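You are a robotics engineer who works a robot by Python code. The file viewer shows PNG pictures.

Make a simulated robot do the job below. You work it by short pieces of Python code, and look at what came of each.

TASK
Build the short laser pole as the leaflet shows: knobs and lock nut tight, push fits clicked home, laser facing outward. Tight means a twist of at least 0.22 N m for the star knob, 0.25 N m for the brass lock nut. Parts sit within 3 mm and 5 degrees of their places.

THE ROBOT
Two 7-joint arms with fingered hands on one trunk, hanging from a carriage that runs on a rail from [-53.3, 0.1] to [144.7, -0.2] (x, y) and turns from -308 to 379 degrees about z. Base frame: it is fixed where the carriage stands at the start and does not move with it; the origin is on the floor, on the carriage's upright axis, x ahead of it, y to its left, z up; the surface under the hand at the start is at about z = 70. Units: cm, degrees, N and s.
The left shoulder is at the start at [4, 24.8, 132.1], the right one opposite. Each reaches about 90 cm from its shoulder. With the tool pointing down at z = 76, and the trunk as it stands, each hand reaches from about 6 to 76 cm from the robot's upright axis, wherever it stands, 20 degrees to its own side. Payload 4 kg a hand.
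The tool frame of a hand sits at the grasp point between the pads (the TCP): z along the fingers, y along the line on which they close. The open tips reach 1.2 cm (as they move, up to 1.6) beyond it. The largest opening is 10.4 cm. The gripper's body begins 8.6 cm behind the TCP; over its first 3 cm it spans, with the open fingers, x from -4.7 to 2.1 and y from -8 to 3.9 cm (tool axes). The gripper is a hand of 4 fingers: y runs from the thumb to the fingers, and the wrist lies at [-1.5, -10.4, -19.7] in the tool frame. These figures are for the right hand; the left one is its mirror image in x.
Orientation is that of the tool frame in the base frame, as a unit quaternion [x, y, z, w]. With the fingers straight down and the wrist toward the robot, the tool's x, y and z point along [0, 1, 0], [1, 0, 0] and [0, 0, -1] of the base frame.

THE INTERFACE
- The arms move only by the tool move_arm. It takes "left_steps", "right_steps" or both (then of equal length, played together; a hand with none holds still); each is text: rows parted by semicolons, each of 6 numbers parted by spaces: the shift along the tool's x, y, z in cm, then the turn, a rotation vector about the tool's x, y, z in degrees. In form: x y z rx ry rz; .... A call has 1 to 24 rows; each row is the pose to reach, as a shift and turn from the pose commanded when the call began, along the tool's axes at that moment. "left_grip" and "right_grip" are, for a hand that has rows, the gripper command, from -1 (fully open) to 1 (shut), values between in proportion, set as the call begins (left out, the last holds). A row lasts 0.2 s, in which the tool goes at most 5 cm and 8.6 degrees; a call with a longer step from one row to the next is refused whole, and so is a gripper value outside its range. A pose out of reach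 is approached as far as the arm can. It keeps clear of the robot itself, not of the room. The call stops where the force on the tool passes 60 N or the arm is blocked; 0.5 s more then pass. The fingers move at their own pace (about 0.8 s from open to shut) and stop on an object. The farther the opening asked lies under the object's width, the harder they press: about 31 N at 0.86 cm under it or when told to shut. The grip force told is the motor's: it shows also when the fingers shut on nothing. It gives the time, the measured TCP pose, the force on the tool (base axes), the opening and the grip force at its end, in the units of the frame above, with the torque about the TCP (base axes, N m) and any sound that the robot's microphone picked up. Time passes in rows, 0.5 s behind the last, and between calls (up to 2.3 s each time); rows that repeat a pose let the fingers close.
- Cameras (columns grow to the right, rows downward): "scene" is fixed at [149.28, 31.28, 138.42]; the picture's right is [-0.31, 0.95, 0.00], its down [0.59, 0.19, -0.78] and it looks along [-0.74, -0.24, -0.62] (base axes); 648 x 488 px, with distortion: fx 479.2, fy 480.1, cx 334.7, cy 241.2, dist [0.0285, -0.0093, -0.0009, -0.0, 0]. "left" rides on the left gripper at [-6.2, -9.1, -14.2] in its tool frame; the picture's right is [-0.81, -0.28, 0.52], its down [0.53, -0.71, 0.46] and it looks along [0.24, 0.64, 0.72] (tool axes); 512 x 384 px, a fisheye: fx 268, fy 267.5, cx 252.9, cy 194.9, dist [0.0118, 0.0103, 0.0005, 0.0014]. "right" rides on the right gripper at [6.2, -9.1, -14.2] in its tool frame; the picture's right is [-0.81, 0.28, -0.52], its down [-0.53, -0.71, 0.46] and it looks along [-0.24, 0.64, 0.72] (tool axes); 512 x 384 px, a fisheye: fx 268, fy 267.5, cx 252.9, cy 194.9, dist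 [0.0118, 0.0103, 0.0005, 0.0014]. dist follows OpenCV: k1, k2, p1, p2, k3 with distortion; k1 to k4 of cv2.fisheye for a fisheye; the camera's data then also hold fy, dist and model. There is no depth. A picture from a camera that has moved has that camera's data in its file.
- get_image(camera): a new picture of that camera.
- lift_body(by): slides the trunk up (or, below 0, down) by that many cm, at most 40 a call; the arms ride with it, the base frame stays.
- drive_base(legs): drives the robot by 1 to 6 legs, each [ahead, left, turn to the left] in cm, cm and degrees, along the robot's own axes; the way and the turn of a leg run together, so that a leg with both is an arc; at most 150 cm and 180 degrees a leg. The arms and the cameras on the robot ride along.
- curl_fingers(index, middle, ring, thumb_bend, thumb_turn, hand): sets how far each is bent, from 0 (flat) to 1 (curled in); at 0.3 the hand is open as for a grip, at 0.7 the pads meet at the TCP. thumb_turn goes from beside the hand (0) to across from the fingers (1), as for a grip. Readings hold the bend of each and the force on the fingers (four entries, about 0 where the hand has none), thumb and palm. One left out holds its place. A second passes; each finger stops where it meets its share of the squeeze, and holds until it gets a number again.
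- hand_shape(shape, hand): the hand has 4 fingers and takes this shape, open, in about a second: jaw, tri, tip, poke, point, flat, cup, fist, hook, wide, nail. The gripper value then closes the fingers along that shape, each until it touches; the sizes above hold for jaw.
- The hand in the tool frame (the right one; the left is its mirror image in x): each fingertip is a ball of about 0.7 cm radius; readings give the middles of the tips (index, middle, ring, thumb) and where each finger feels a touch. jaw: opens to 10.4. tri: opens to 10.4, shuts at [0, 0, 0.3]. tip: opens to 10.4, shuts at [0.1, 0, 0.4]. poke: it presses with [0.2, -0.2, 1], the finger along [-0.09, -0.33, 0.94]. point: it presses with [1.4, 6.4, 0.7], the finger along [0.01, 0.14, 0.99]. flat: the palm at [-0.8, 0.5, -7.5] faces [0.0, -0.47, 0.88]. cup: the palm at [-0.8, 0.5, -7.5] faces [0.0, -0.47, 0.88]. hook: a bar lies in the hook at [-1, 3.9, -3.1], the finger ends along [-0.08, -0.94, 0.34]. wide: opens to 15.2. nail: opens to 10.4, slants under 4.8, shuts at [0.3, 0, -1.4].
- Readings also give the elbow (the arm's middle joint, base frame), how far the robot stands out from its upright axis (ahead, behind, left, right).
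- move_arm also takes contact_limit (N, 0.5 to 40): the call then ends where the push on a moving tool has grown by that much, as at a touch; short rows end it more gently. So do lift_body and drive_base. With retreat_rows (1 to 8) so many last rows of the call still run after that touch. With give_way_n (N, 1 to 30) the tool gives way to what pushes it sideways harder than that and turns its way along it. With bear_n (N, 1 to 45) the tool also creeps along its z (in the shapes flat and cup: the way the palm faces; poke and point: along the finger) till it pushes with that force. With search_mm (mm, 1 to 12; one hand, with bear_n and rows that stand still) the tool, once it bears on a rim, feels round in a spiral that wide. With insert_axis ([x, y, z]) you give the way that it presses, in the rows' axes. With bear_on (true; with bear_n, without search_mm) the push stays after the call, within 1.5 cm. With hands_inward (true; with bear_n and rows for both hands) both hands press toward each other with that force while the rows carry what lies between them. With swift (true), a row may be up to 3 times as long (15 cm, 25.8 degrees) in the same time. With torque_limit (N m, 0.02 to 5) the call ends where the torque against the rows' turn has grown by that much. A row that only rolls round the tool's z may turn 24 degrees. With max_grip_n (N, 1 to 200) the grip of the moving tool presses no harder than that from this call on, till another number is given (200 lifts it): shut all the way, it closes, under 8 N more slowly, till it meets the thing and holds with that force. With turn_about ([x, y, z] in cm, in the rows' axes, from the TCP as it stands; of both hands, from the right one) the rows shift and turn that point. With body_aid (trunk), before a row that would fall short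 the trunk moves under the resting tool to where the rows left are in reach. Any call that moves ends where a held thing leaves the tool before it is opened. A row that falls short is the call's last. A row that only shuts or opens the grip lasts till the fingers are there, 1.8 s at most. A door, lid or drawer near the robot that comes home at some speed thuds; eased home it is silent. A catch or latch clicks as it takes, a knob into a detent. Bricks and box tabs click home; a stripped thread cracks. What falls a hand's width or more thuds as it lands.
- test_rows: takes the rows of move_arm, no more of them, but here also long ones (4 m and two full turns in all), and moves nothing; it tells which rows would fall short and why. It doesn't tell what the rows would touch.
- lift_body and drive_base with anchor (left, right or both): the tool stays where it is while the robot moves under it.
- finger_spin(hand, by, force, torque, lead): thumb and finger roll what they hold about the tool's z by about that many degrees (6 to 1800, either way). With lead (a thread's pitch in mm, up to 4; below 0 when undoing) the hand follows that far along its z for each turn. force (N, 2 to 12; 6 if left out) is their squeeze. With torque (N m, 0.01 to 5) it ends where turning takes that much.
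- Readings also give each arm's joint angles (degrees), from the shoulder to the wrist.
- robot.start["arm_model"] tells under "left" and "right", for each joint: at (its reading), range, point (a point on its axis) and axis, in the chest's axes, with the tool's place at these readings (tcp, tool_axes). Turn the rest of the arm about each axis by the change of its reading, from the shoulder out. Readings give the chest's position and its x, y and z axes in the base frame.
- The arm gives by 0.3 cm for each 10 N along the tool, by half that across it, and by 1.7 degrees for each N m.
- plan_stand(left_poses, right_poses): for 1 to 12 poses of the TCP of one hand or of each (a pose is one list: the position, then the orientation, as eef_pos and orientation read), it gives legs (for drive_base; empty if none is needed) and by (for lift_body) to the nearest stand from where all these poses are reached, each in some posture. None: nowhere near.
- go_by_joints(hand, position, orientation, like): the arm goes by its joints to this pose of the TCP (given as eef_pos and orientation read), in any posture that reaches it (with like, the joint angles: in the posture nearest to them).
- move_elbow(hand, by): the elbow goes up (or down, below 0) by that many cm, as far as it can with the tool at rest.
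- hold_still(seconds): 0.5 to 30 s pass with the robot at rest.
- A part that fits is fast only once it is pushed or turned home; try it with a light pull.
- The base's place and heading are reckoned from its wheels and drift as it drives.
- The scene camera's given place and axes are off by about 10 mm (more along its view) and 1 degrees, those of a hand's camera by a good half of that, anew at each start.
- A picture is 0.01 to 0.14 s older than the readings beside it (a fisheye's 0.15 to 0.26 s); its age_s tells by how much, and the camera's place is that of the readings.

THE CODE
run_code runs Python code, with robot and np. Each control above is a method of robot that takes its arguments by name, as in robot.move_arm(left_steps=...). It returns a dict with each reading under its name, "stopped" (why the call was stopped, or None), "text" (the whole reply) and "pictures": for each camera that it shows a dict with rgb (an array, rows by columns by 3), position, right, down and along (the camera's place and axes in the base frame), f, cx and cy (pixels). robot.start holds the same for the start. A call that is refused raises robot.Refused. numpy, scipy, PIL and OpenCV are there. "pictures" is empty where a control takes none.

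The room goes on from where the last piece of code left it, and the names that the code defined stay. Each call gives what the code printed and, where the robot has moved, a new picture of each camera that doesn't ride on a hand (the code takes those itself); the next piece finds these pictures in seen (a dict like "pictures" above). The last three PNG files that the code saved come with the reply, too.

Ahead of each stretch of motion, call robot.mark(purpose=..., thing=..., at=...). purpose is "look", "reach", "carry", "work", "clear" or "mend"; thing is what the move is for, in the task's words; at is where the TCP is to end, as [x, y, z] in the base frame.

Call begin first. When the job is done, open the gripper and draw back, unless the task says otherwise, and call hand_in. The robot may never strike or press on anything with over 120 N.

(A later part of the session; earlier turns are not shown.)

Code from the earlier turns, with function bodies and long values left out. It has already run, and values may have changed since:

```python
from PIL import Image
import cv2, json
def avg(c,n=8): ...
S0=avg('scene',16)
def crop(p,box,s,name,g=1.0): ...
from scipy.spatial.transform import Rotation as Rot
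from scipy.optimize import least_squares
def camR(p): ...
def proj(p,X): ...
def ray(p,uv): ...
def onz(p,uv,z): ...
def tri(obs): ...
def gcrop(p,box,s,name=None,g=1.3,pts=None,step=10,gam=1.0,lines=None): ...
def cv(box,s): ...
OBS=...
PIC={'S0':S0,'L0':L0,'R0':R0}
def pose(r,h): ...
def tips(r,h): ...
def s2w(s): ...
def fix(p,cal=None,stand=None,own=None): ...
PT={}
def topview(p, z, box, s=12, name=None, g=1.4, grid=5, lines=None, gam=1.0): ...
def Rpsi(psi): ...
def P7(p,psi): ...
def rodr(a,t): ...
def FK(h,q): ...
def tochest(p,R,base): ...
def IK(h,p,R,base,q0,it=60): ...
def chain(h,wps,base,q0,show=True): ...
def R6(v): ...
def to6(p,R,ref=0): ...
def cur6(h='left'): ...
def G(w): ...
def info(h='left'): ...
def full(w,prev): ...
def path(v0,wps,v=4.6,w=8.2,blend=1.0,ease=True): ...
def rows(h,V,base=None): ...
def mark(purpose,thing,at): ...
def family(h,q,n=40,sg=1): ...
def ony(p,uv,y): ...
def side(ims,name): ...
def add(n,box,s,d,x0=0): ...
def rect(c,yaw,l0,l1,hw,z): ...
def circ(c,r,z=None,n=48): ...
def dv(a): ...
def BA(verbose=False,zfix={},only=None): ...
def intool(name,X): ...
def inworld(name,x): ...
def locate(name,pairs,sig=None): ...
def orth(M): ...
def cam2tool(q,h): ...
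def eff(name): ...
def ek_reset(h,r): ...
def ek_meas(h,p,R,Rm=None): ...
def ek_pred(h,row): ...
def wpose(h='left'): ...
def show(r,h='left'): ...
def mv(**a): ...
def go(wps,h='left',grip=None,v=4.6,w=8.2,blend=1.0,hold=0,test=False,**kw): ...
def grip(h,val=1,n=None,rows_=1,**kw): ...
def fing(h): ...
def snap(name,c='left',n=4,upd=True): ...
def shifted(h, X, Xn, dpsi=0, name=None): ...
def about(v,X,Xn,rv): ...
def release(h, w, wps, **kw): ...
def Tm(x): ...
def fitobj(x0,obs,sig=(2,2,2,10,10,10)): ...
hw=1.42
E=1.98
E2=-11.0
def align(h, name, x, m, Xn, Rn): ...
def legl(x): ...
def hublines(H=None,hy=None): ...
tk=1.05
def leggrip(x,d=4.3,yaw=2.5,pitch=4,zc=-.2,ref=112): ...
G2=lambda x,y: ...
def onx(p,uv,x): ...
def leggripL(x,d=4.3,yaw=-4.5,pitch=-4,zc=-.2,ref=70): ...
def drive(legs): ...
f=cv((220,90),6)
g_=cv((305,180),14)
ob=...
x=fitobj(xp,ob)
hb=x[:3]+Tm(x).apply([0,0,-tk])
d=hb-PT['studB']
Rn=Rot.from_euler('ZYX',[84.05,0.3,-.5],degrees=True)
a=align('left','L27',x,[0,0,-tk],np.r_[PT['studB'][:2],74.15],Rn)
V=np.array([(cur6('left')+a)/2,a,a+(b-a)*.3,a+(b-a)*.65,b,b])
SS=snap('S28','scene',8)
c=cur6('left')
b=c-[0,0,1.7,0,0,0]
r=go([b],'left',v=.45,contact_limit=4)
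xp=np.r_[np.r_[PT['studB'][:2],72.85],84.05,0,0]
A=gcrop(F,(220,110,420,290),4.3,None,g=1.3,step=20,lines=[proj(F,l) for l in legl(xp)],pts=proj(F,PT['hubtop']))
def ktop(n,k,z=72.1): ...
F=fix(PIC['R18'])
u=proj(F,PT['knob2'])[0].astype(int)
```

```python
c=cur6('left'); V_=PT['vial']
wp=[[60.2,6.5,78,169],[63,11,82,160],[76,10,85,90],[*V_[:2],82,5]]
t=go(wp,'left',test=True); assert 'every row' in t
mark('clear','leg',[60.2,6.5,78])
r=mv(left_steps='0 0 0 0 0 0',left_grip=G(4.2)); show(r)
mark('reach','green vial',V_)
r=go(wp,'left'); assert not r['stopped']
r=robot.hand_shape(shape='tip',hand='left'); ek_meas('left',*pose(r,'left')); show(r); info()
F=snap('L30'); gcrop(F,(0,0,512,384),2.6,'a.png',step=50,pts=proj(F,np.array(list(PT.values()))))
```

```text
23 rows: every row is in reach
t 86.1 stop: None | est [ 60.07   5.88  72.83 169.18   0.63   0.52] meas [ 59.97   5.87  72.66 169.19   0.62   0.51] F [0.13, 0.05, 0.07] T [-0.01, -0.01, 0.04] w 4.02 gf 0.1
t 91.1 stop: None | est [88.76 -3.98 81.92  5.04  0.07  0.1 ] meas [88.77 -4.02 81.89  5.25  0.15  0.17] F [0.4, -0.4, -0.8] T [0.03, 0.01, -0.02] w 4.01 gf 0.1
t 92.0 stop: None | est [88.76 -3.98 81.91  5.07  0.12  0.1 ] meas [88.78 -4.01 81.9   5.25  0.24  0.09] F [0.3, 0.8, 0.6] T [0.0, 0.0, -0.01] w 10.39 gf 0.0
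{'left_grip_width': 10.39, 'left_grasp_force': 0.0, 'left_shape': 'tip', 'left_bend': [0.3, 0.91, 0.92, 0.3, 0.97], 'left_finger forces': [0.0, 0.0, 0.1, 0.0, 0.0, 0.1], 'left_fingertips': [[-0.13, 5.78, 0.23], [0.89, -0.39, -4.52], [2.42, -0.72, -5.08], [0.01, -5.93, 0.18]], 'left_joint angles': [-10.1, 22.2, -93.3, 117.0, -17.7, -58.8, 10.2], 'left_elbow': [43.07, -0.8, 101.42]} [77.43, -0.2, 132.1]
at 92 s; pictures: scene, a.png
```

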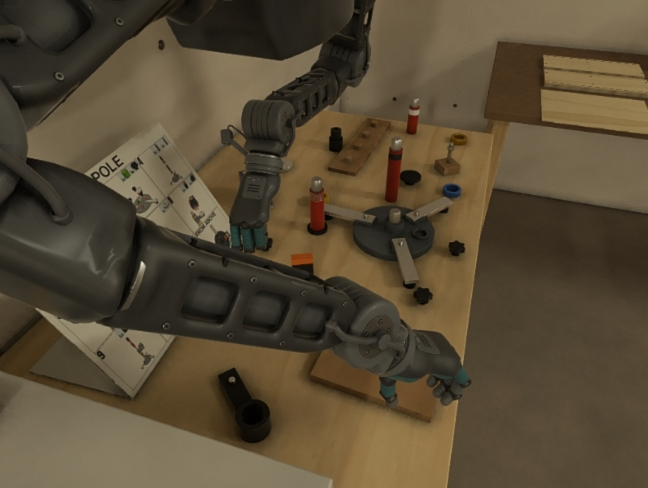

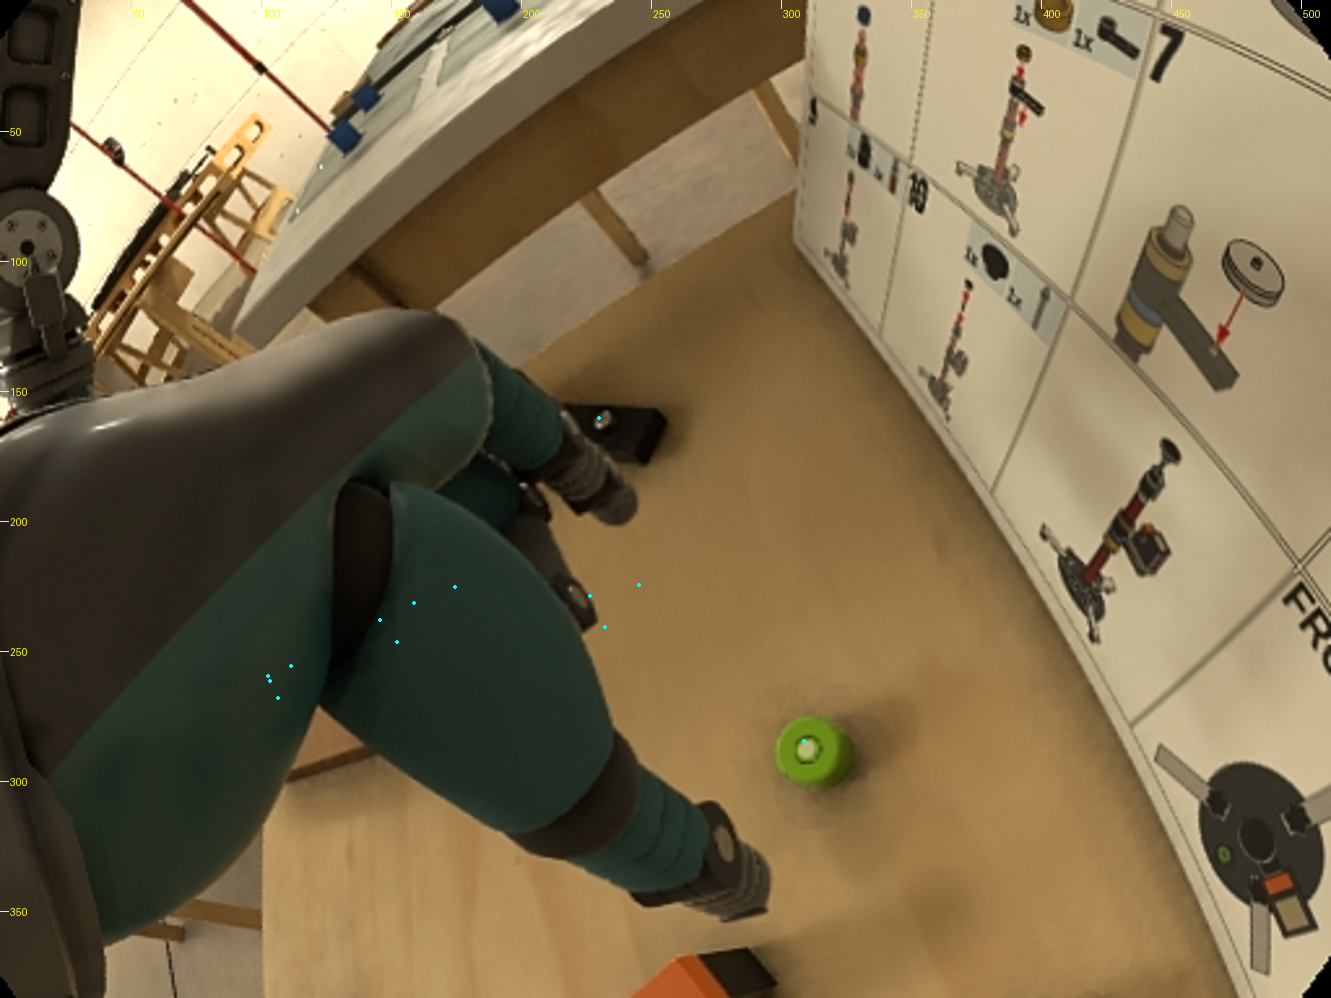

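```python
F=snap('L30',n=10,upd=False); PIC['L30']['own']=np.zeros(6); FS=fix(S0); F=fix(PIC['L30'])
A,e=tri([(FS,np.array([133,398.])),(F,np.array(cv((0,0),2.6)(794,240)))]); B=PT['leafc']; print(A,e,B)
C,e=tri([(FS,np.array([158,120.])),(fix(PIC['R3']),np.array(cv((110,10),4.5)(1377,120)))]); print(C,e)
ex=(B-A)/np.linalg.norm(B-A); up=C-B; up-=ex*(up@ex); H=np.linalg.norm(up); up/=H; Wd=np.linalg.norm(B-A); print(Wd,H)
def leaf(p,box,s,name=None,g=1.5):
    xs=box[0]+(np.arange(int((box[1]-box[0])*s))+.5)/s; ys=box[3]-(np.arange(int((box[3]-box[2])*s))+.5)/s
    X,Y=np.meshgrid(xs,ys); uv=proj(p,A+X.reshape(-1,1)*ex+Y.reshape(-1,1)*up).astype(np.float32).reshape(*X.shape,2)
    o=cv2.remap(p['rgb'].astype(np.float32),uv[...,0],uv[...,1],cv2.INTER_CUBIC); im=Image.fromarray(np.clip(o*g,0,255).astype(np.uint8))
    if name: im.save(name)
    return im
leaf(F,(0,42,0,21),38,'a.png'); leaf(F,(19,42,0,17),66,'b.png')
gcrop(F,(285,265,340,315),14,'c.png',g=1.5,lines=[proj(F,circ(PT['vial'],1.15,71.85))])
```

```text
[115.8  -12.75  70.46] [[0.0, 0.0], [0.0, -0.0]] [ 73.9  -14.42  70.6 ]
[ 74.61 -28.88  96.69] [[0.1, -0.2], [-0.2, -0.0]]
41.93425328885559 29.836897454306303
at 92 s; pictures: a.png, b.png, c.png
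```

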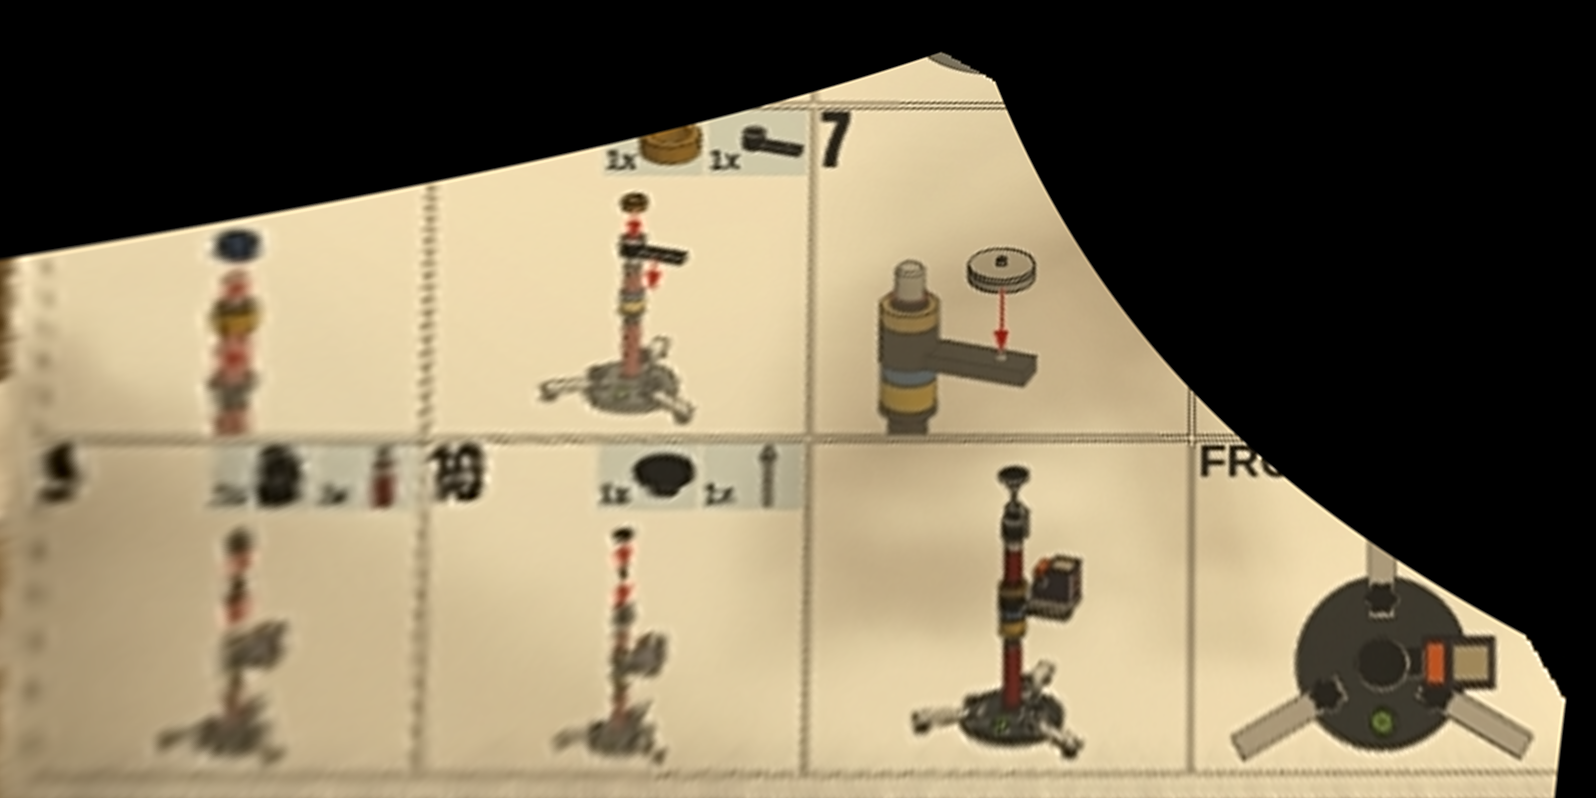

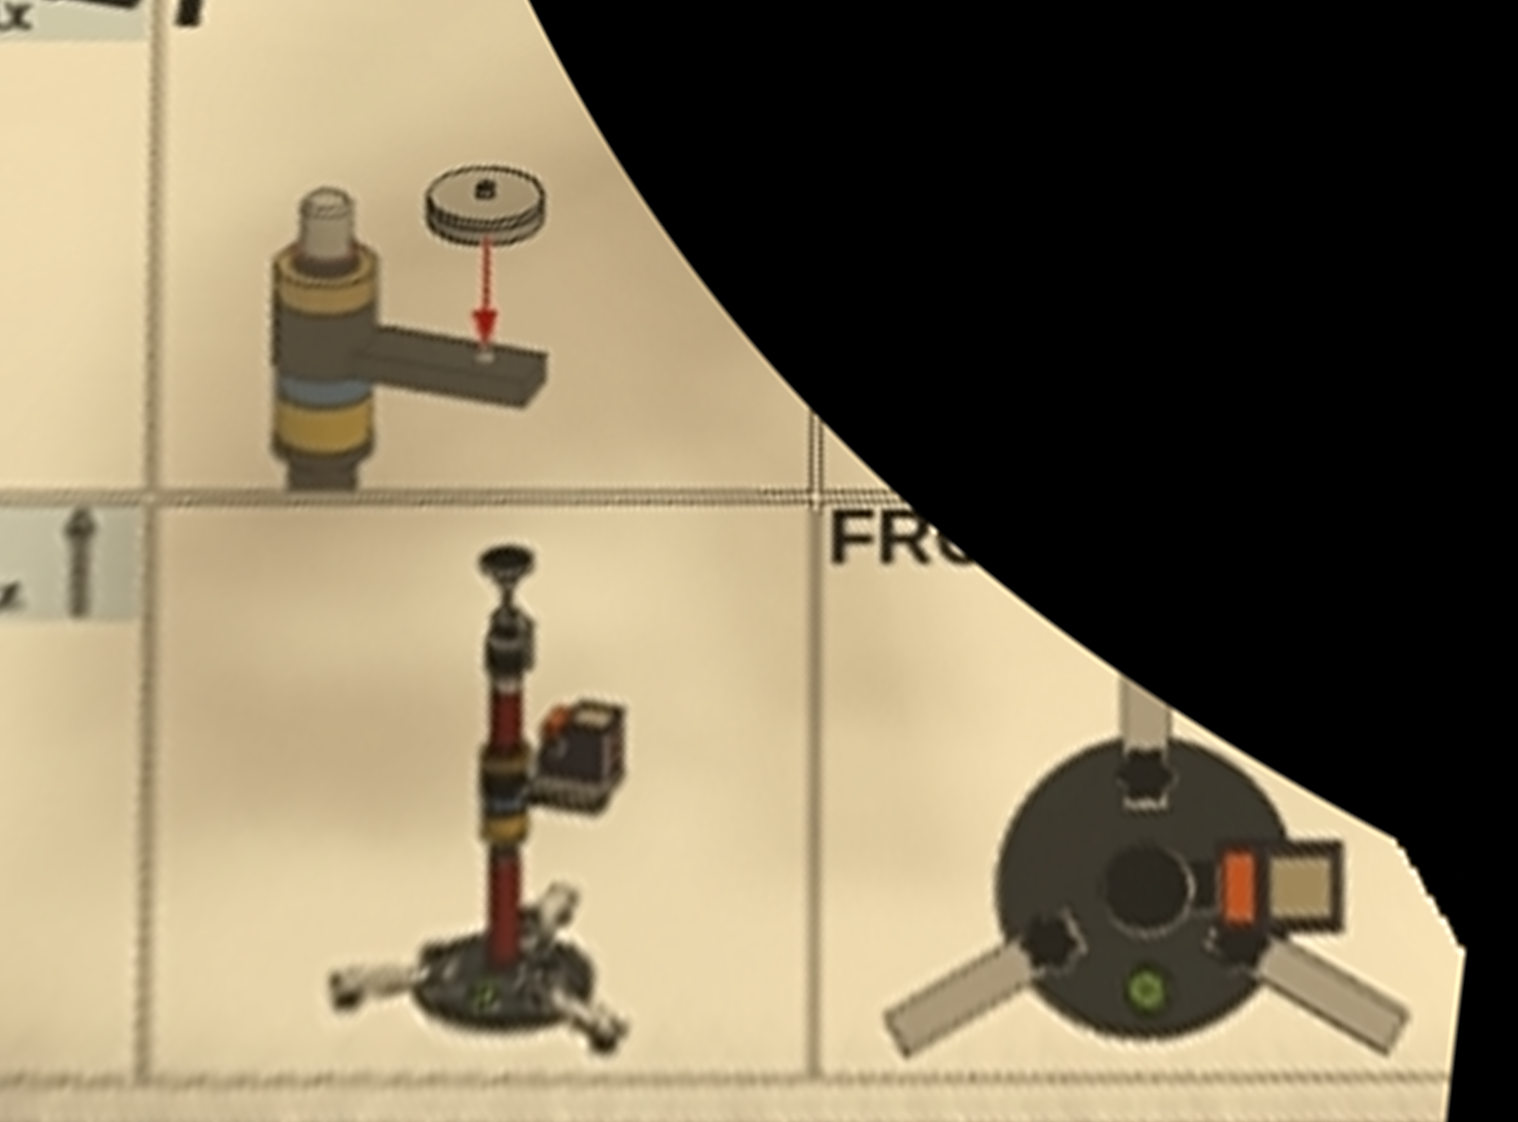

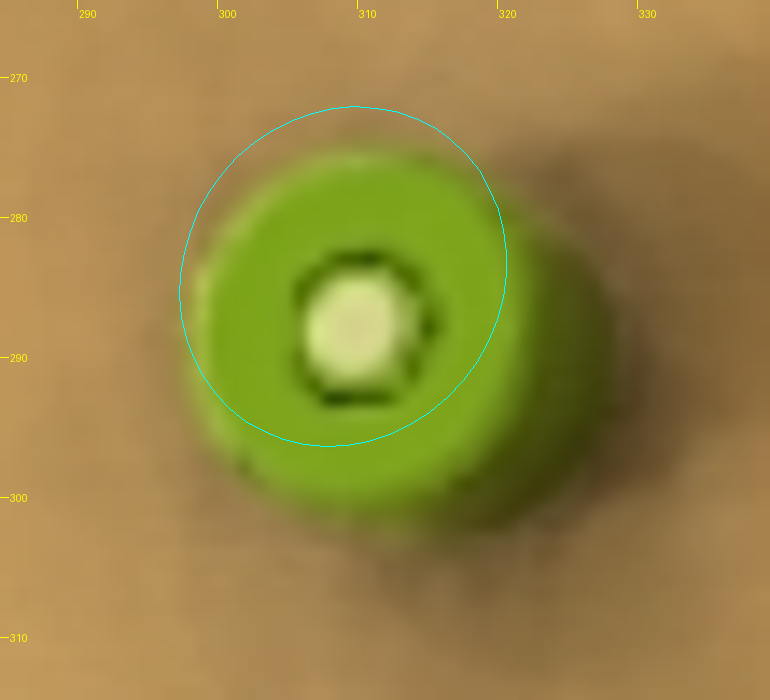

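```python
OBS['vial']=[o for o in OBS['vial'] if o[0] in('S0','L0')]
add('L30',(285,265),14,{'vial':(358,328)}); add('L30',(0,0),2.6,{'brpin':(603,419)})
add('L27',(220,90),6,{'hubtop':(1061,294),'rB2':(866,872),'studC':(952,90)})
BA(only=['vial','brpin','hubtop','studC','studB','studA','socket'])
F=fix(PIC['L30']); print(to6(*eff('L30'),5),cur6('left'))
side([gcrop(F,(285,265,340,315),10,None,g=1.5,lines=[proj(F,circ(PT['vial'],1.2,z)) for z in(71.85,70)]),gcrop(fix(S0),(240,275,280,310),14,None,g=1.5,lines=[proj(fix(S0),circ(PT['vial'],1.2,z)) for z in(71.85,70)])],'a.png')
```

```text
hubtop [61.43 17.05 76.71] S0:0.5 L0:0.3 R0:0.4 R5:0.3 S5:0.1 R10:0.2 R13:0.0 R15:0.2 L27:0.2
studA [67.6  19.78 73.71] S0:0.3 L0:0.6 R0:1.0 R5:0.5 R15:0.1
studB [60.72 10.22 73.62] S0:0.3 L0:0.6 R0:0.7 R5:0.1
studC [55.89 20.98 73.73] S0:0.1 L0:0.2 L2:0.6 R5:0.3 S5:0.8 L27:0.3
socket [62.03 23.2  72.28] S0:0.5 L0:1.0 R0:0.6 L2:0.3 R5:1.0 S5:0.5 R10:0.4 R13:1.0 R15:0.5
vial [88.53 -3.98 71.83] S0:0.1 L0:0.1 L30:0.1
brpin [108.93   1.08  72.2 ] S0:0.5 L0:0.6 R0:0.2 R3:0.2 R4:0.2 L25:0.2 L30:0.1
bd2 [105.29  32.5   71.72] R3:0.4 S0:1.2 R4:0.2
{'scene': array([-0.56, -0.51,  1.87, -0.36,  0.39, -0.28]), 'left': array([-0.06, -0.19,  1.55,  0.21, -0.29, -0.31]), 'right': array([ 0.21,  0.08,  0.36, -0.37,  0.28, -0.31])} {0: array([0., 0., 0.]), 1: array([ 0.,  0., -0.]), 2: array([ 0.03,  0.17, -0.13]), 3: array([ 0.1 , -0.18,  0.21])} cost 63
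{'L0': array([ 0.04,  0.01, -0.02, -0.03, -0.06,  0.06]), 'L2': array([-0.01, -0.01,  0.02, -0.07,  0.03,  0.02]), 'L25': array([-0.01,  0.01, -0.01,  0.04,  0.12,  0.04]), 'L27': array([ 0.01, -0.01,  0.02,  0.05,  0.15, -0.01]), 'L30': array([-0.  , -0.  ,  0.01,  0.01, -0.07,  0.04]), 'R0': array([-0.04, -0.09,  0.03, -0.31,  0.13,  0.01]), 'R10': array([-0.02, -0.01, -0.09, -0.13, -0.06,  0.15]), 'R13': array([-0.07,  0.05,  0.07,  0.18,  0.39, -0.3 ]), 'R15': array([ 0.04,  0.01, -0.  , -0.16, -0.02,  0.03]), 'R3': array([ 0.03,  0.05,  0.05, -0.13,  0.2 , -0.83]), 'R4': array([-0.02, -0.05,  0.01, -0.14,  0.1 ,  0.22]), 'R5': array([ 0.04, -0.03, -0.04, -0.  , -0.08,  0.46])}
[88.87 -4.03 81.99  5.54  0.3  -0.03] [88.9  -4.01 81.93  5.25  0.15  0.08]
at 92 s; pictures: a.png
```

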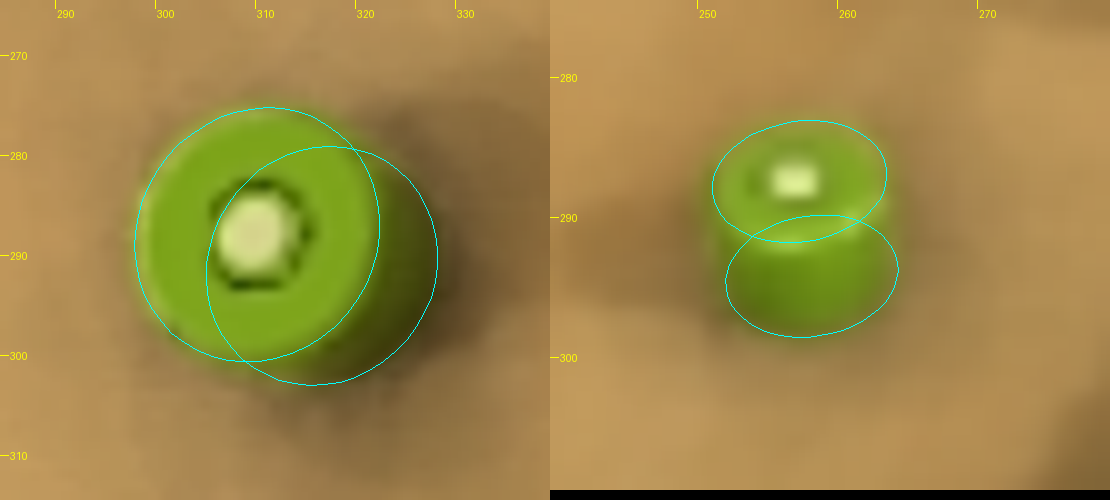

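```python
V_=PT['vial']; g=np.r_[V_[:2],71.72,5,0,0]
mark('reach','green vial',g)
r=go([g+[0,0,3,0,0,0],g],'left',grip=G(4.2),v=2.2); fing('left'); assert not r['stopped']
r=grip('left',1,10,rows_=2)
F=snap('L31'); gcrop(F,(200,170,330,300),8,'a.png',g=1.6,lines=[proj(F,circ(PT['vial'],1.2,z)) for z in(71.83,70)])
```

```text
t 93.7 stop: None | est [88.55 -3.97 71.71  4.98  0.07  0.02] meas [88.65 -3.98 71.7   4.83  0.39  0.26] F [0.1, 0.8, -0.4] T [0.0, -0.01, 0.0] w 4.06 gf 0.1
   tips [[-0.04, 2.59, 0.36], [0.85, -0.43, -4.74], [2.47, -0.8, -5.49], [0.01, -2.82, 0.32]] ff [0.1, 0.0, 0.0, 0.0, 0.1, 0.0] touch None
t 95.8 stop: None | est [88.57 -3.99 71.73  4.96  0.1   0.03] meas [88.63 -4.05 71.82  4.83  0.32  0.18] F [0.1, -0.17, 0.19] T [0.05, -0.01, 0.02] w 2.3 gf 10.0
   tips [[-0.08, 1.74, 0.37], [0.89, -0.43, -5.48], [2.53, -0.65, -6.19], [0.02, -1.57, 0.35]] ff [8.9, 0.0, 0.0, 0.0, 8.9, 0.1] touch [[-0.1, 1.4, 0.36], None, None, [-0.09, -1.04, 0.29]]
at 96 s; pictures: scene, a.png
```

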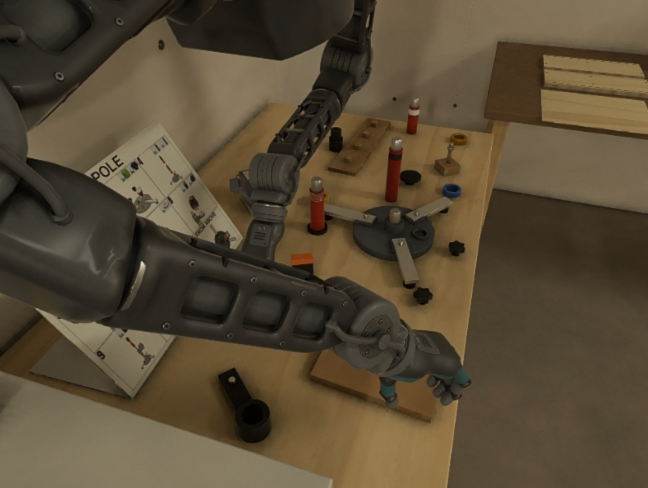

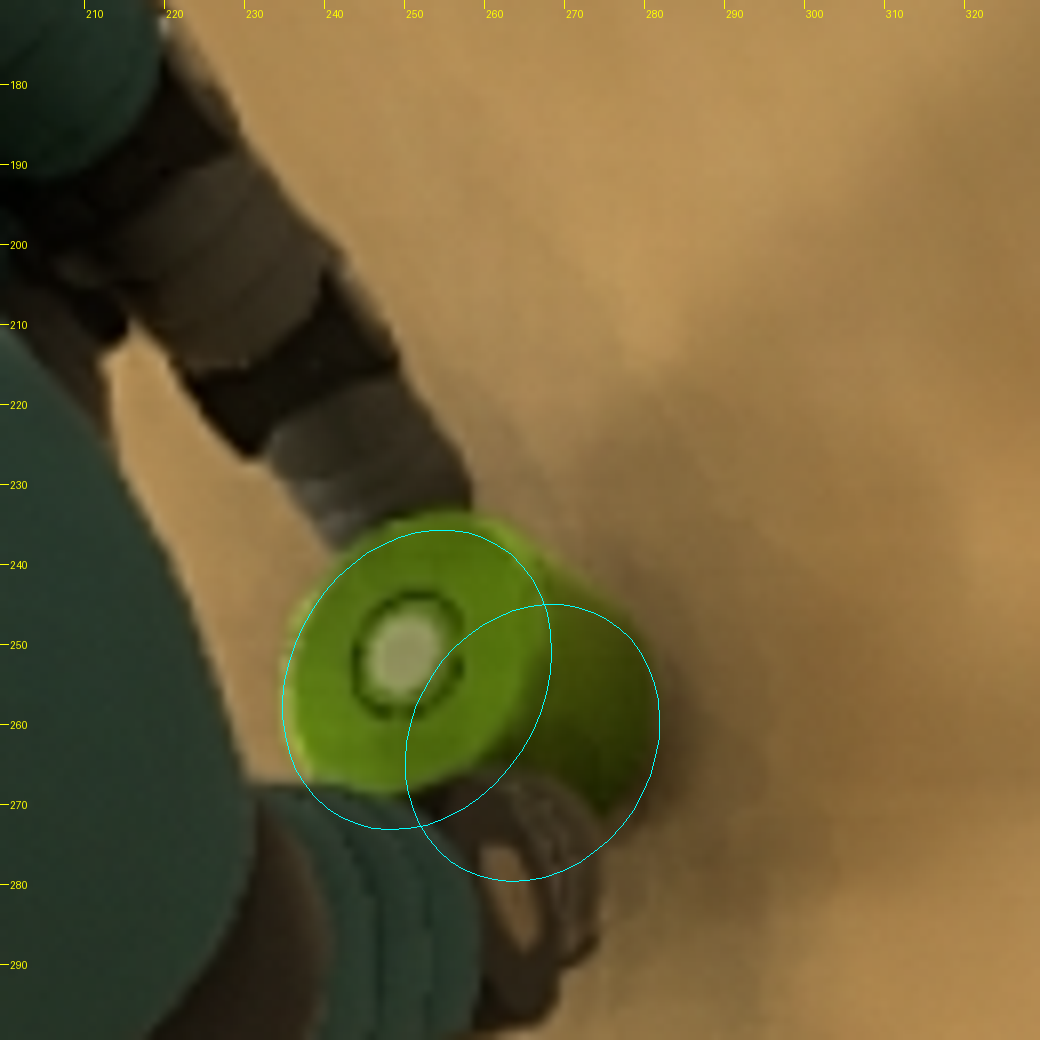

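```python
vT=np.array([-0.08,0.18,-0.1]); SK=np.r_[PT['socket'][:2],0]
a=np.r_[SK[:2]-Rpsi(15).apply(vT)[:2],75.0,15,0,0]; c=cur6('left')
wp=[c+[0,0,7,0,0,0],[76,13,82,12],[*a[:2],79.5,15],a]
t=go(wp,'left',test=True); assert 'every row' in t
mark('carry','green vial',a-[0,0,1.5,0,0,0])
r=go(wp,'left',v=4,hold=2); fing('left')
F=snap('L32'); SS=snap('S32','scene',8)
vp=inworld('L32',vT)
gcrop(F,(200,130,420,330),6,'a.png',g=1.5,gam=.8,step=20,pts=proj(F,np.array([PT[k] for k in('knob1','hubtop','rA1','rB1','rB2','socket','studA','studB','studC')])),lines=[proj(F,circ(vp,1.2,z)) for z in(vp[2],vp[2]-1.83)]+[proj(F,circ(SK,r_,72.35)) for r_ in(1.25,1.6)])
gcrop(SS,(395,200,450,250),16,'b.png',g=1.8,lines=[proj(SS,circ(vp,1.2,z)) for z in(vp[2],vp[2]-1.83)]+[proj(SS,circ(SK,r_,72.35)) for r_ in(1.25,1.6)])
```

```text
12 rows: every row is in reach
t 98.9 stop: None | est [61.79 23.23 74.93 15.02 -0.05 -0.05] meas [61.69 23.26 74.85 14.91 -0.07 -0.09] F [0.17, -0.21, -0.49] T [-0.03, -0.01, 0.0] w 2.28 gf 10.2
   tips [[0.0, 1.89, 0.29], [0.9, -0.32, -5.76], [2.52, -0.46, -6.48], [0.02, -1.57, 0.35]] ff [8.9, 0.0, 0.0, 0.1, 8.9, 0.0] touch [[-0.05, 1.29, 0.3], None, None, [-0.08, -1.12, 0.31]]
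at 99 s; pictures: scene, a.png, b.png
```

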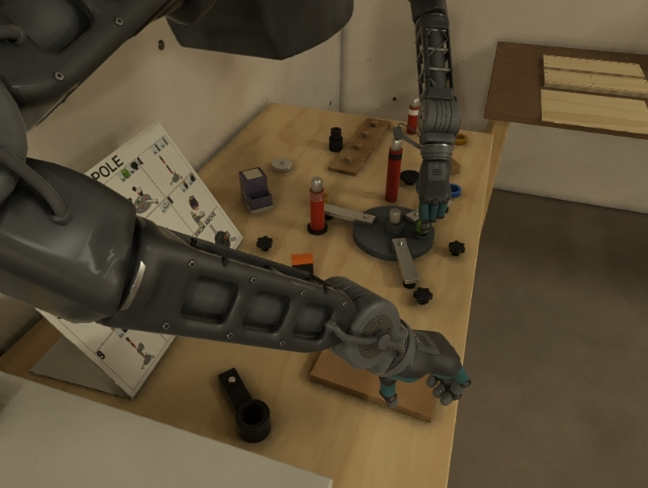

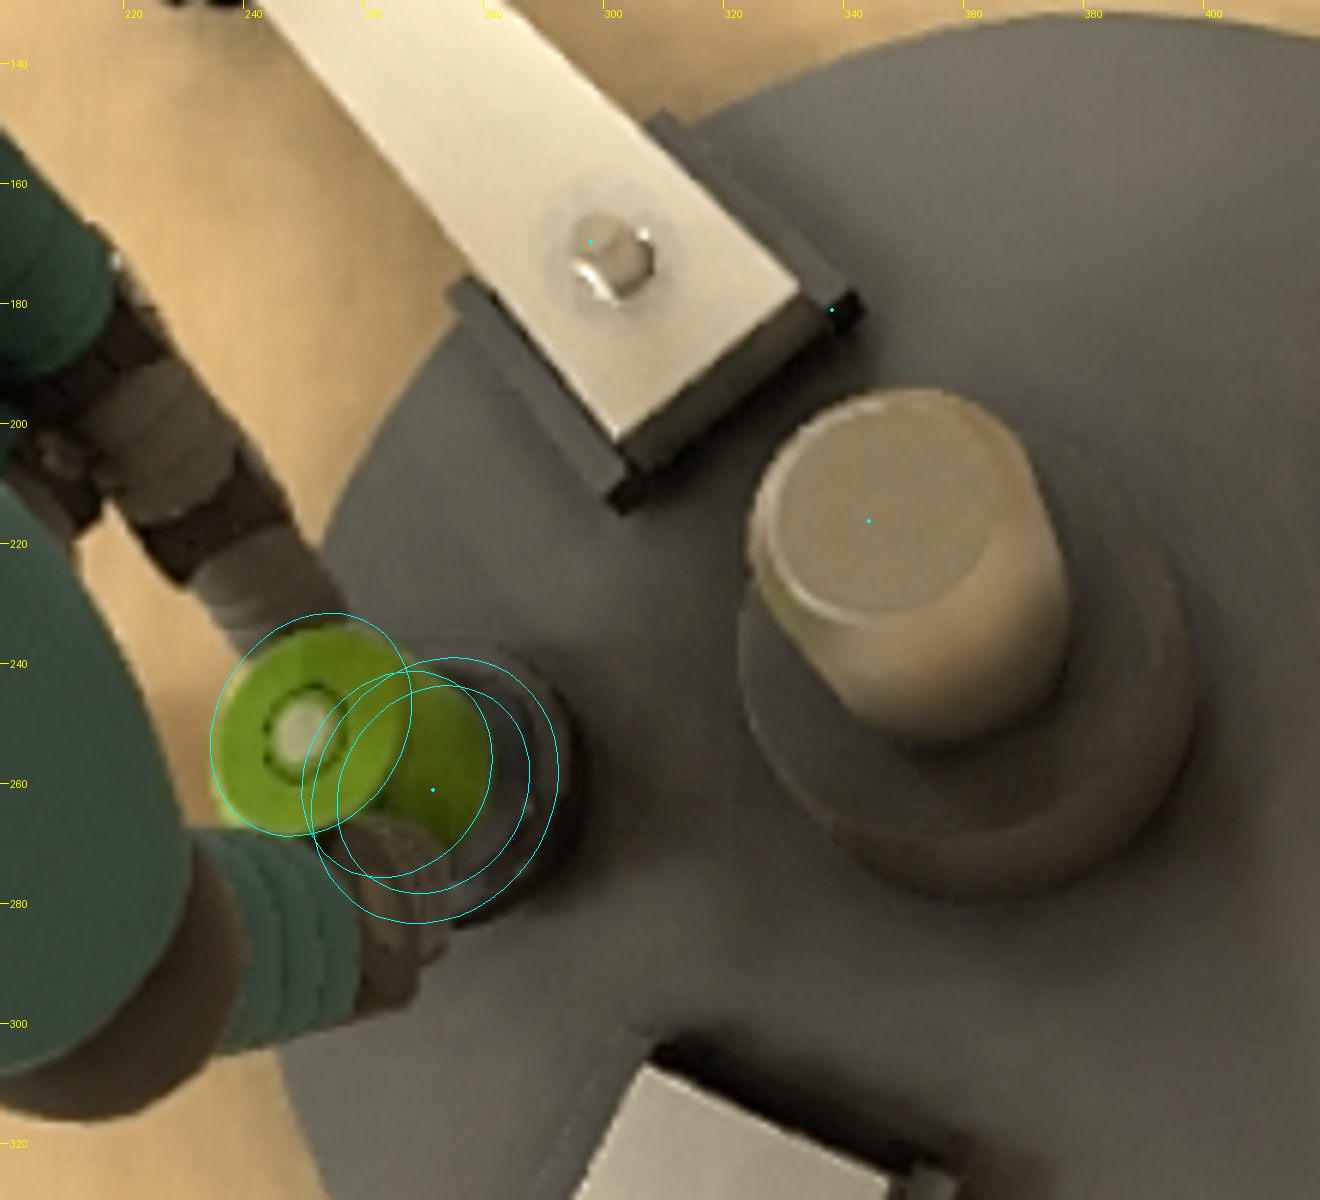

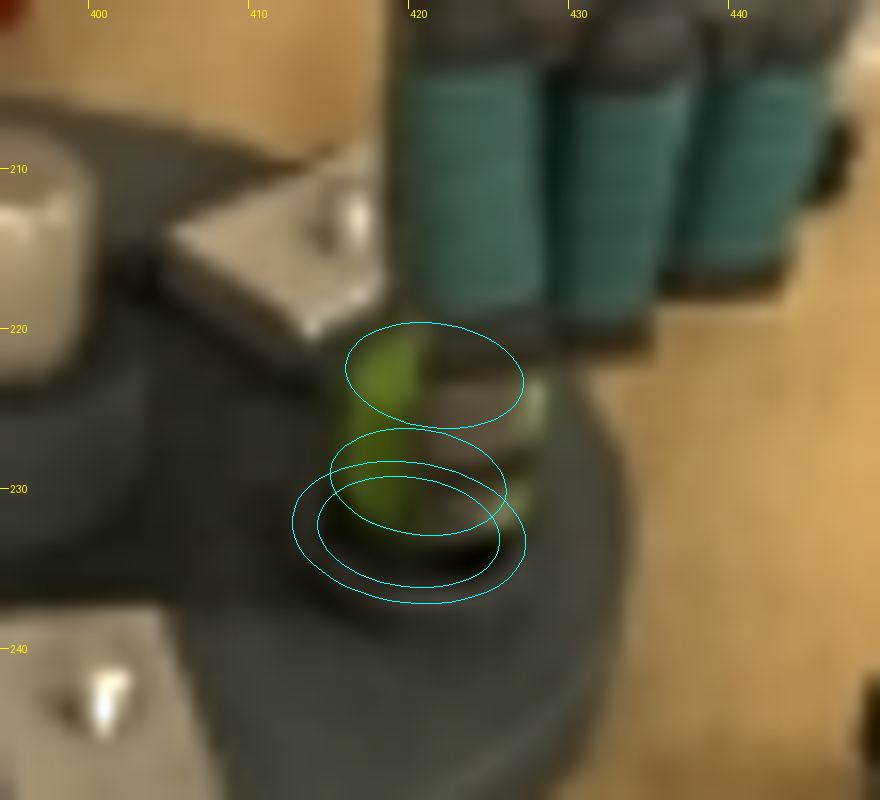

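```python
def Rax(x): return Rot.from_rotvec(np.radians([x[3],x[4],0]))
def fitrev(x0,obs,sig=(1,1,1,5,5),quiet=False):
    # x: origin + tilt (about base x, y). obs: (pic, ('p',z)|('c',r,z)|('s',r), uv)
    x0=np.array(x0,float)
    def res(x):
        R=Rax(x); u=R.apply([0,0,1]); out=[(x-x0)/sig]
        for p,m,uv in obs:
            uv=np.array(uv,float)
            if m[0]=='p': out.append((proj(p,x[:3]+u*m[1])[0]-uv)/.5)
            elif m[0]=='c':
                U=proj(p,x[:3]+R.apply(circ([0,0,m[2]],m[1],n=90))); i=np.argmin(np.linalg.norm(U[:-1]-uv,axis=1)); t=U[(i+1)%90]-U[i-1 if i else 89]; t/=np.linalg.norm(t)
                out.append([((uv-U[i])@[t[1],-t[0]])/.5])
            else:
                d=ray(p,uv)[0]; n=np.cross(d,u); w=x[:3]-p['position']; out.append([(abs(w@n)/np.linalg.norm(n)-m[1])/np.linalg.norm(w)*p['f']/.5])
        return np.concatenate(out)
    o=least_squares(res,x0,loss='soft_l1',f_scale=2,diff_step=1e-5); C=np.linalg.inv(o.jac.T@o.jac)
    if not quiet: print('fit',o.x,'sd',np.sqrt(np.diag(C)),'res px',(o.fun[5:]*.5).round(1))
    return o.x
def revl(p,x,prof): return [proj(p,x[:3]+Rax(x).apply(circ([0,0,z],r_))) for r_,z in prof]
add('L32',(200,130),6,{'hubtop':(885,509),'studA':(597,231),'rA1':(838,297)})
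BA(only=['hubtop','studA','socket'])
F=fix(PIC['L32']); SS=fix(PIC['S32']); f=cv((200,130),6); g_=cv((395,200),16)
ob=[(F,('p',0),f(307,735)),(F,('c',1.2,-1.8),f(489,750)),(F,('c',1.2,-1.8),f(465,835)),(F,('s',1.2),f(440,672)),(SS,('s',1.2),g_(342,450)),(SS,('s',1.2),g_(545,420)),(SS,('c',1.2,-1.8),g_(400,535))]
x=fitrev([*inworld('L32',vT),0,0],ob,sig=(1,1,.15,4,4)); print(intool('L32',x[:3]),to6(*eff('L32'),15),cur6('left'))
vb=x[:3]+Rax(x).apply([0,0,-1.8]); print(vb,PT['socket'])
gcrop(F,(220,215,310,300),12,'a.png',g=1.7,gam=.7,lines=revl(F,x,[(1.2,0),(1.2,-1.8)])+[proj(F,circ(PT['socket'],r_,72.33)) for r_ in(1.25,1.6)])
```

```text
hubtop [61.43 17.05 76.71] S0:0.5 L0:0.3 R0:0.5 R5:0.3 S5:0.1 R10:0.2 R13:0.1 R15:0.1 L27:0.2 L32:0.2
studA [67.61 19.78 73.73] S0:0.3 L0:0.6 R0:1.1 R5:0.5 R15:0.1 L32:0.1
socket [62.04 23.2  72.29] S0:0.5 L0:1.0 R0:0.6 L2:0.3 R5:1.0 S5:0.5 R10:0.4 R13:1.0 R15:0.5
bd2 [105.29  32.49  71.71] R3:0.4 S0:1.2 R4:0.2
{'scene': array([-0.58, -0.49,  1.87, -0.35,  0.4 , -0.29]), 'left': array([-0.08, -0.2 ,  1.59,  0.15, -0.24, -0.31]), 'right': array([ 0.21,  0.07,  0.36, -0.39,  0.28, -0.33])} {0: array([0., 0., 0.]), 1: array([-0.,  0.,  0.]), 2: array([ 0.03,  0.17, -0.12]), 3: array([ 0.12, -0.13,  0.14])} cost 64
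{'L0': array([ 0.03,  0.  , -0.02, -0.03, -0.12,  0.04]), 'L2': array([-0.01, -0.01,  0.02, -0.06,  0.02,  0.03]), 'L25': array([-0.01,  0.  , -0.01,  0.04,  0.12,  0.05]), 'L27': array([ 0.01, -0.02,  0.02,  0.04,  0.16,  0.02]), 'L30': array([-0.  , -0.  ,  0.01,  0.01, -0.09,  0.06]), 'L32': array([ 0.  ,  0.01, -0.01, -0.01,  0.15, -0.  ]), 'R0': array([-0.04, -0.09,  0.03, -0.29,  0.13,  0.  ]), 'R10': array([-0.02, -0.02, -0.09, -0.12, -0.06,  0.16]), 'R13': array([-0.07,  0.05,  0.07,  0.19,  0.39, -0.3 ]), 'R15': array([ 0.04,  0.01,  0.  , -0.14, -0.06,  0.06]), 'R3': array([ 0.03,  0.05,  0.05, -0.13,  0.2 , -0.84]), 'R4': array([-0.02, -0.05,  0.01, -0.13,  0.1 ,  0.22]), 'R5': array([ 0.04, -0.03, -0.04, -0.02, -0.12,  0.44])}
fit [61.87 23.44 74.87 -1.64 -4.  ] sd [0.05 0.06 0.08 1.83 1.75] res px [-0.1 -0.1  0.2 -0.1  0.2  0.3  0.6 -0.1]
[0.04 0.14 0.01] [61.75 23.37 74.87 14.81 -0.18 -0.02] [61.83 23.28 74.92 14.94 -0.07 -0.06]
[62.   23.39 73.07] [62.04 23.2  72.29]
at 99 s; pictures: a.png
```

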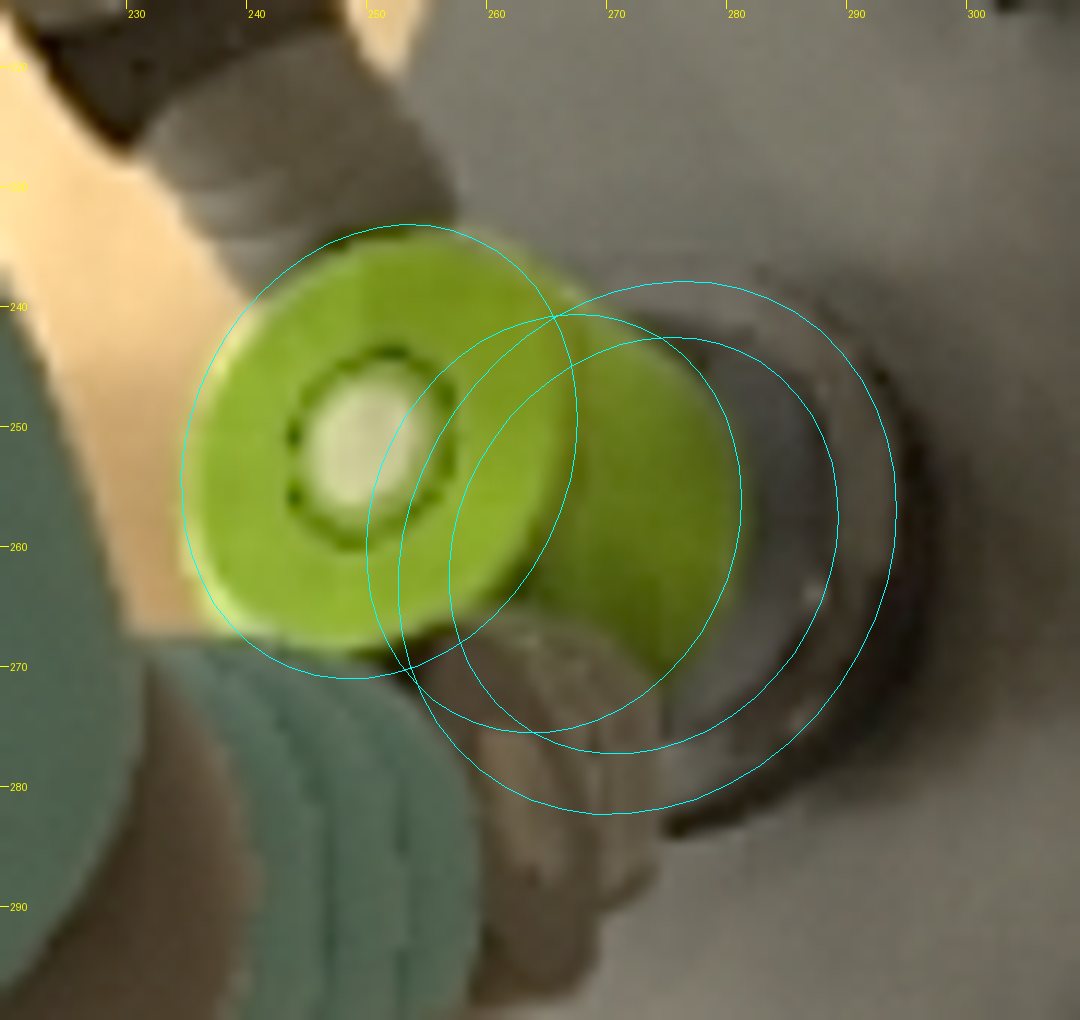

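```python
def alignrev(h,name,x,z,Xn,k=1.):
    p,R=eff(name); c=cur6(h); X=x[:3]+Rax(x).apply([0,0,z]); D=Rot.from_rotvec(-k*np.radians([x[3],x[4],0]))
    pn=np.array(Xn)+D.apply(p-X); return to6(c[:3]+pn-p,D*R6(c),c[3])
a=alignrev('left','L32',x,-1.8,np.r_[PT['socket'][:2],72.6],.8); b=a-[0,0,1.2,0,0,0]
mark('carry','green vial',b)
r=go([a,b],'left',v=.35,w=2,blend=.2,contact_limit=5); fing('left')
F=snap('L33'); SS=snap('S33','scene',8); xp=np.r_[PT['socket'][:2],73.65,0,0]
side([gcrop(F,(220,205,310,295),9,None,g=1.7,gam=.7,lines=revl(F,xp,[(1.2,0),(1.6,-1.32)])),gcrop(SS,(400,205,445,250),16,None,g=1.8,lines=revl(SS,xp,[(1.2,0),(1.6,-1.32)]))],'a.png')
```

```text
t 100.9 stop: stopped in row 7 (left hand): the force on the tool changed by as much as was asked; the commanded pose now lies on the row's line, as far along as the tool got | est [62.13 22.97 73.6  15.03  1.15  3.02] meas [62.13 22.97 73.6  15.03  1.15  3.02] F [-0.5, 0.6, 0.7] T [0.0, -0.05, 0.01] w 2.34 gf 9.9
    {'heard': 'snap', 'stopped in row 7 (left hand)': "the force on the tool changed by as much as was asked; the commanded pose now lies on the row's line, as far along as the tool got"}
   tips [[0.06, 1.73, 0.36], [0.9, -0.32, -5.76], [2.52, -0.46, -6.48], [-0.02, -1.71, 0.31]] ff [9.2, 0.0, 0.0, 0.0, 8.9, 0.0] touch [[-0.07, 1.29, 0.27], None, None, [0.0, -1.21, 0.19]]
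at 101 s; pictures: scene, a.png
```

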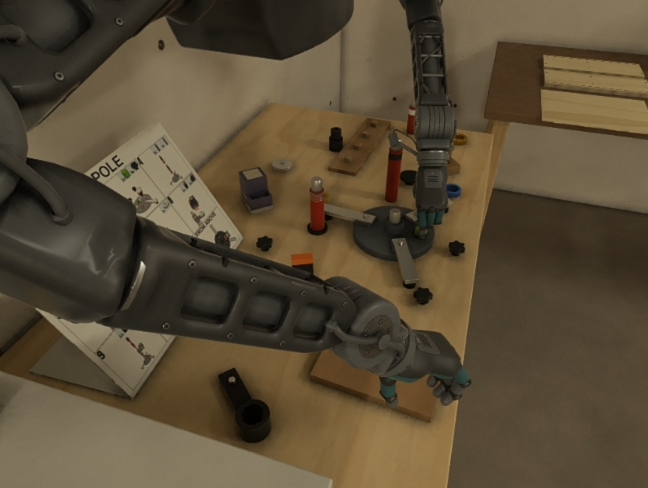

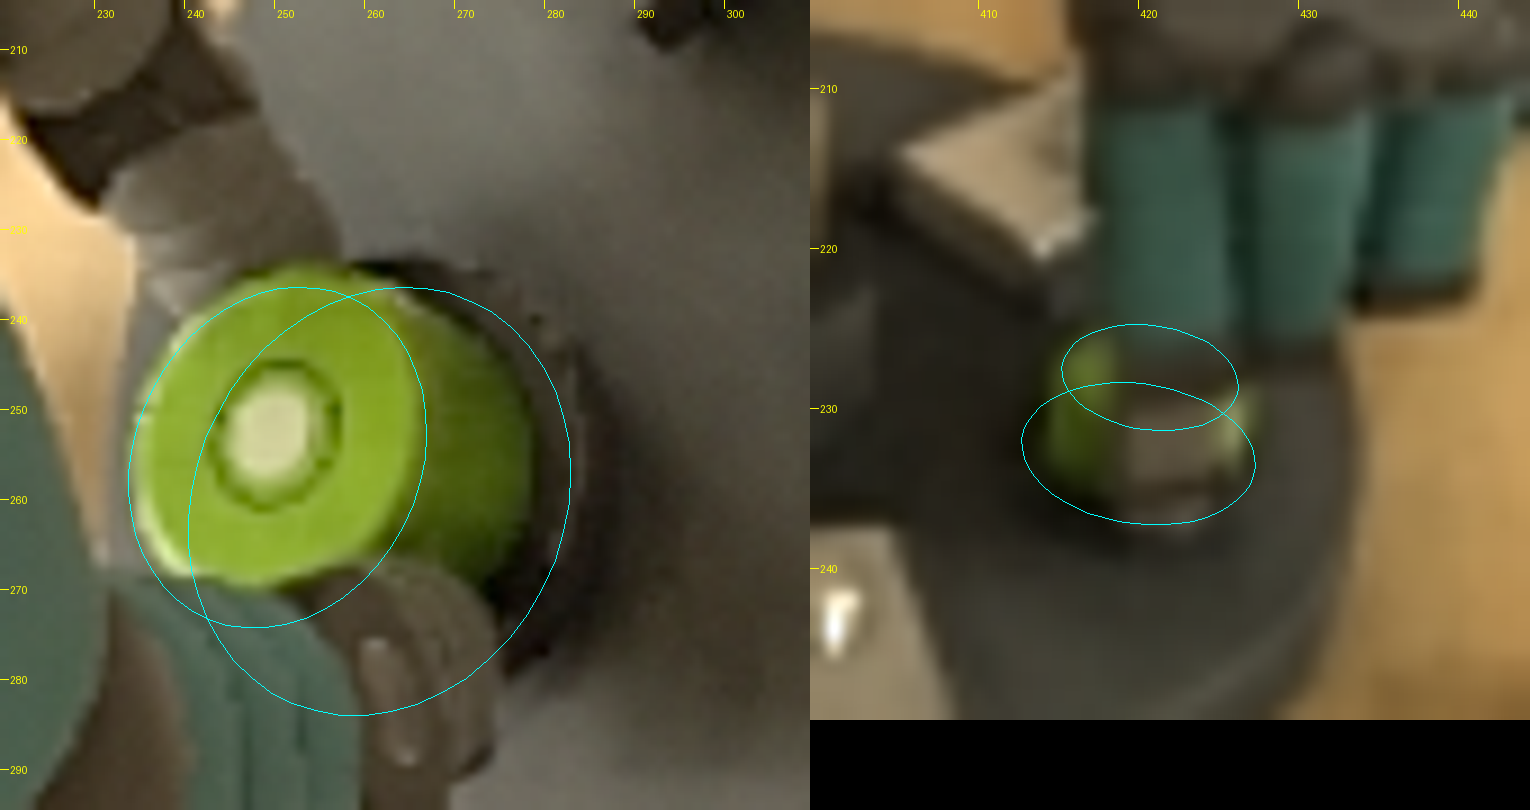

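```python
c=cur6('left'); mark('work','green vial',c)
r=go([c+[0,0,.3,0,0,0]],'left',v=.12,contact_limit=2.5); fing('left')
F=snap('L34'); A_=gcrop(F,(220,205,310,295),8,None,g=1.7,gam=.7,lines=revl(F,xp,[(1.2,0),(1.6,-1.32)])); A_.save('b.png')
```

```text
t 102.1 stop: stopped in row 3 (left hand): the force on the tool changed by as much as was asked; the commanded pose now lies on the row's line, as far along as the tool got | est [62.12 22.96 73.62 15.03  1.15  3.02] meas [62.12 22.96 73.62 15.03  1.15  3.02] F [-0.1, 1.0, -1.1] T [0.03, -0.08, 0.02] w 2.33 gf 10.1
    {'stopped in row 3 (left hand)': "the force on the tool changed by as much as was asked; the commanded pose now lies on the row's line, as far along as the tool got"}
   tips [[0.06, 1.73, 0.36], [0.9, -0.32, -5.76], [2.52, -0.46, -6.48], [-0.02, -1.71, 0.31]] ff [9.0, 0.0, 0.0, 0.1, 8.4, 0.0] touch [[0.06, 1.34, 0.3], None, None, [0.03, -1.06, 0.28]]
at 102 s; pictures: scene, b.png
```

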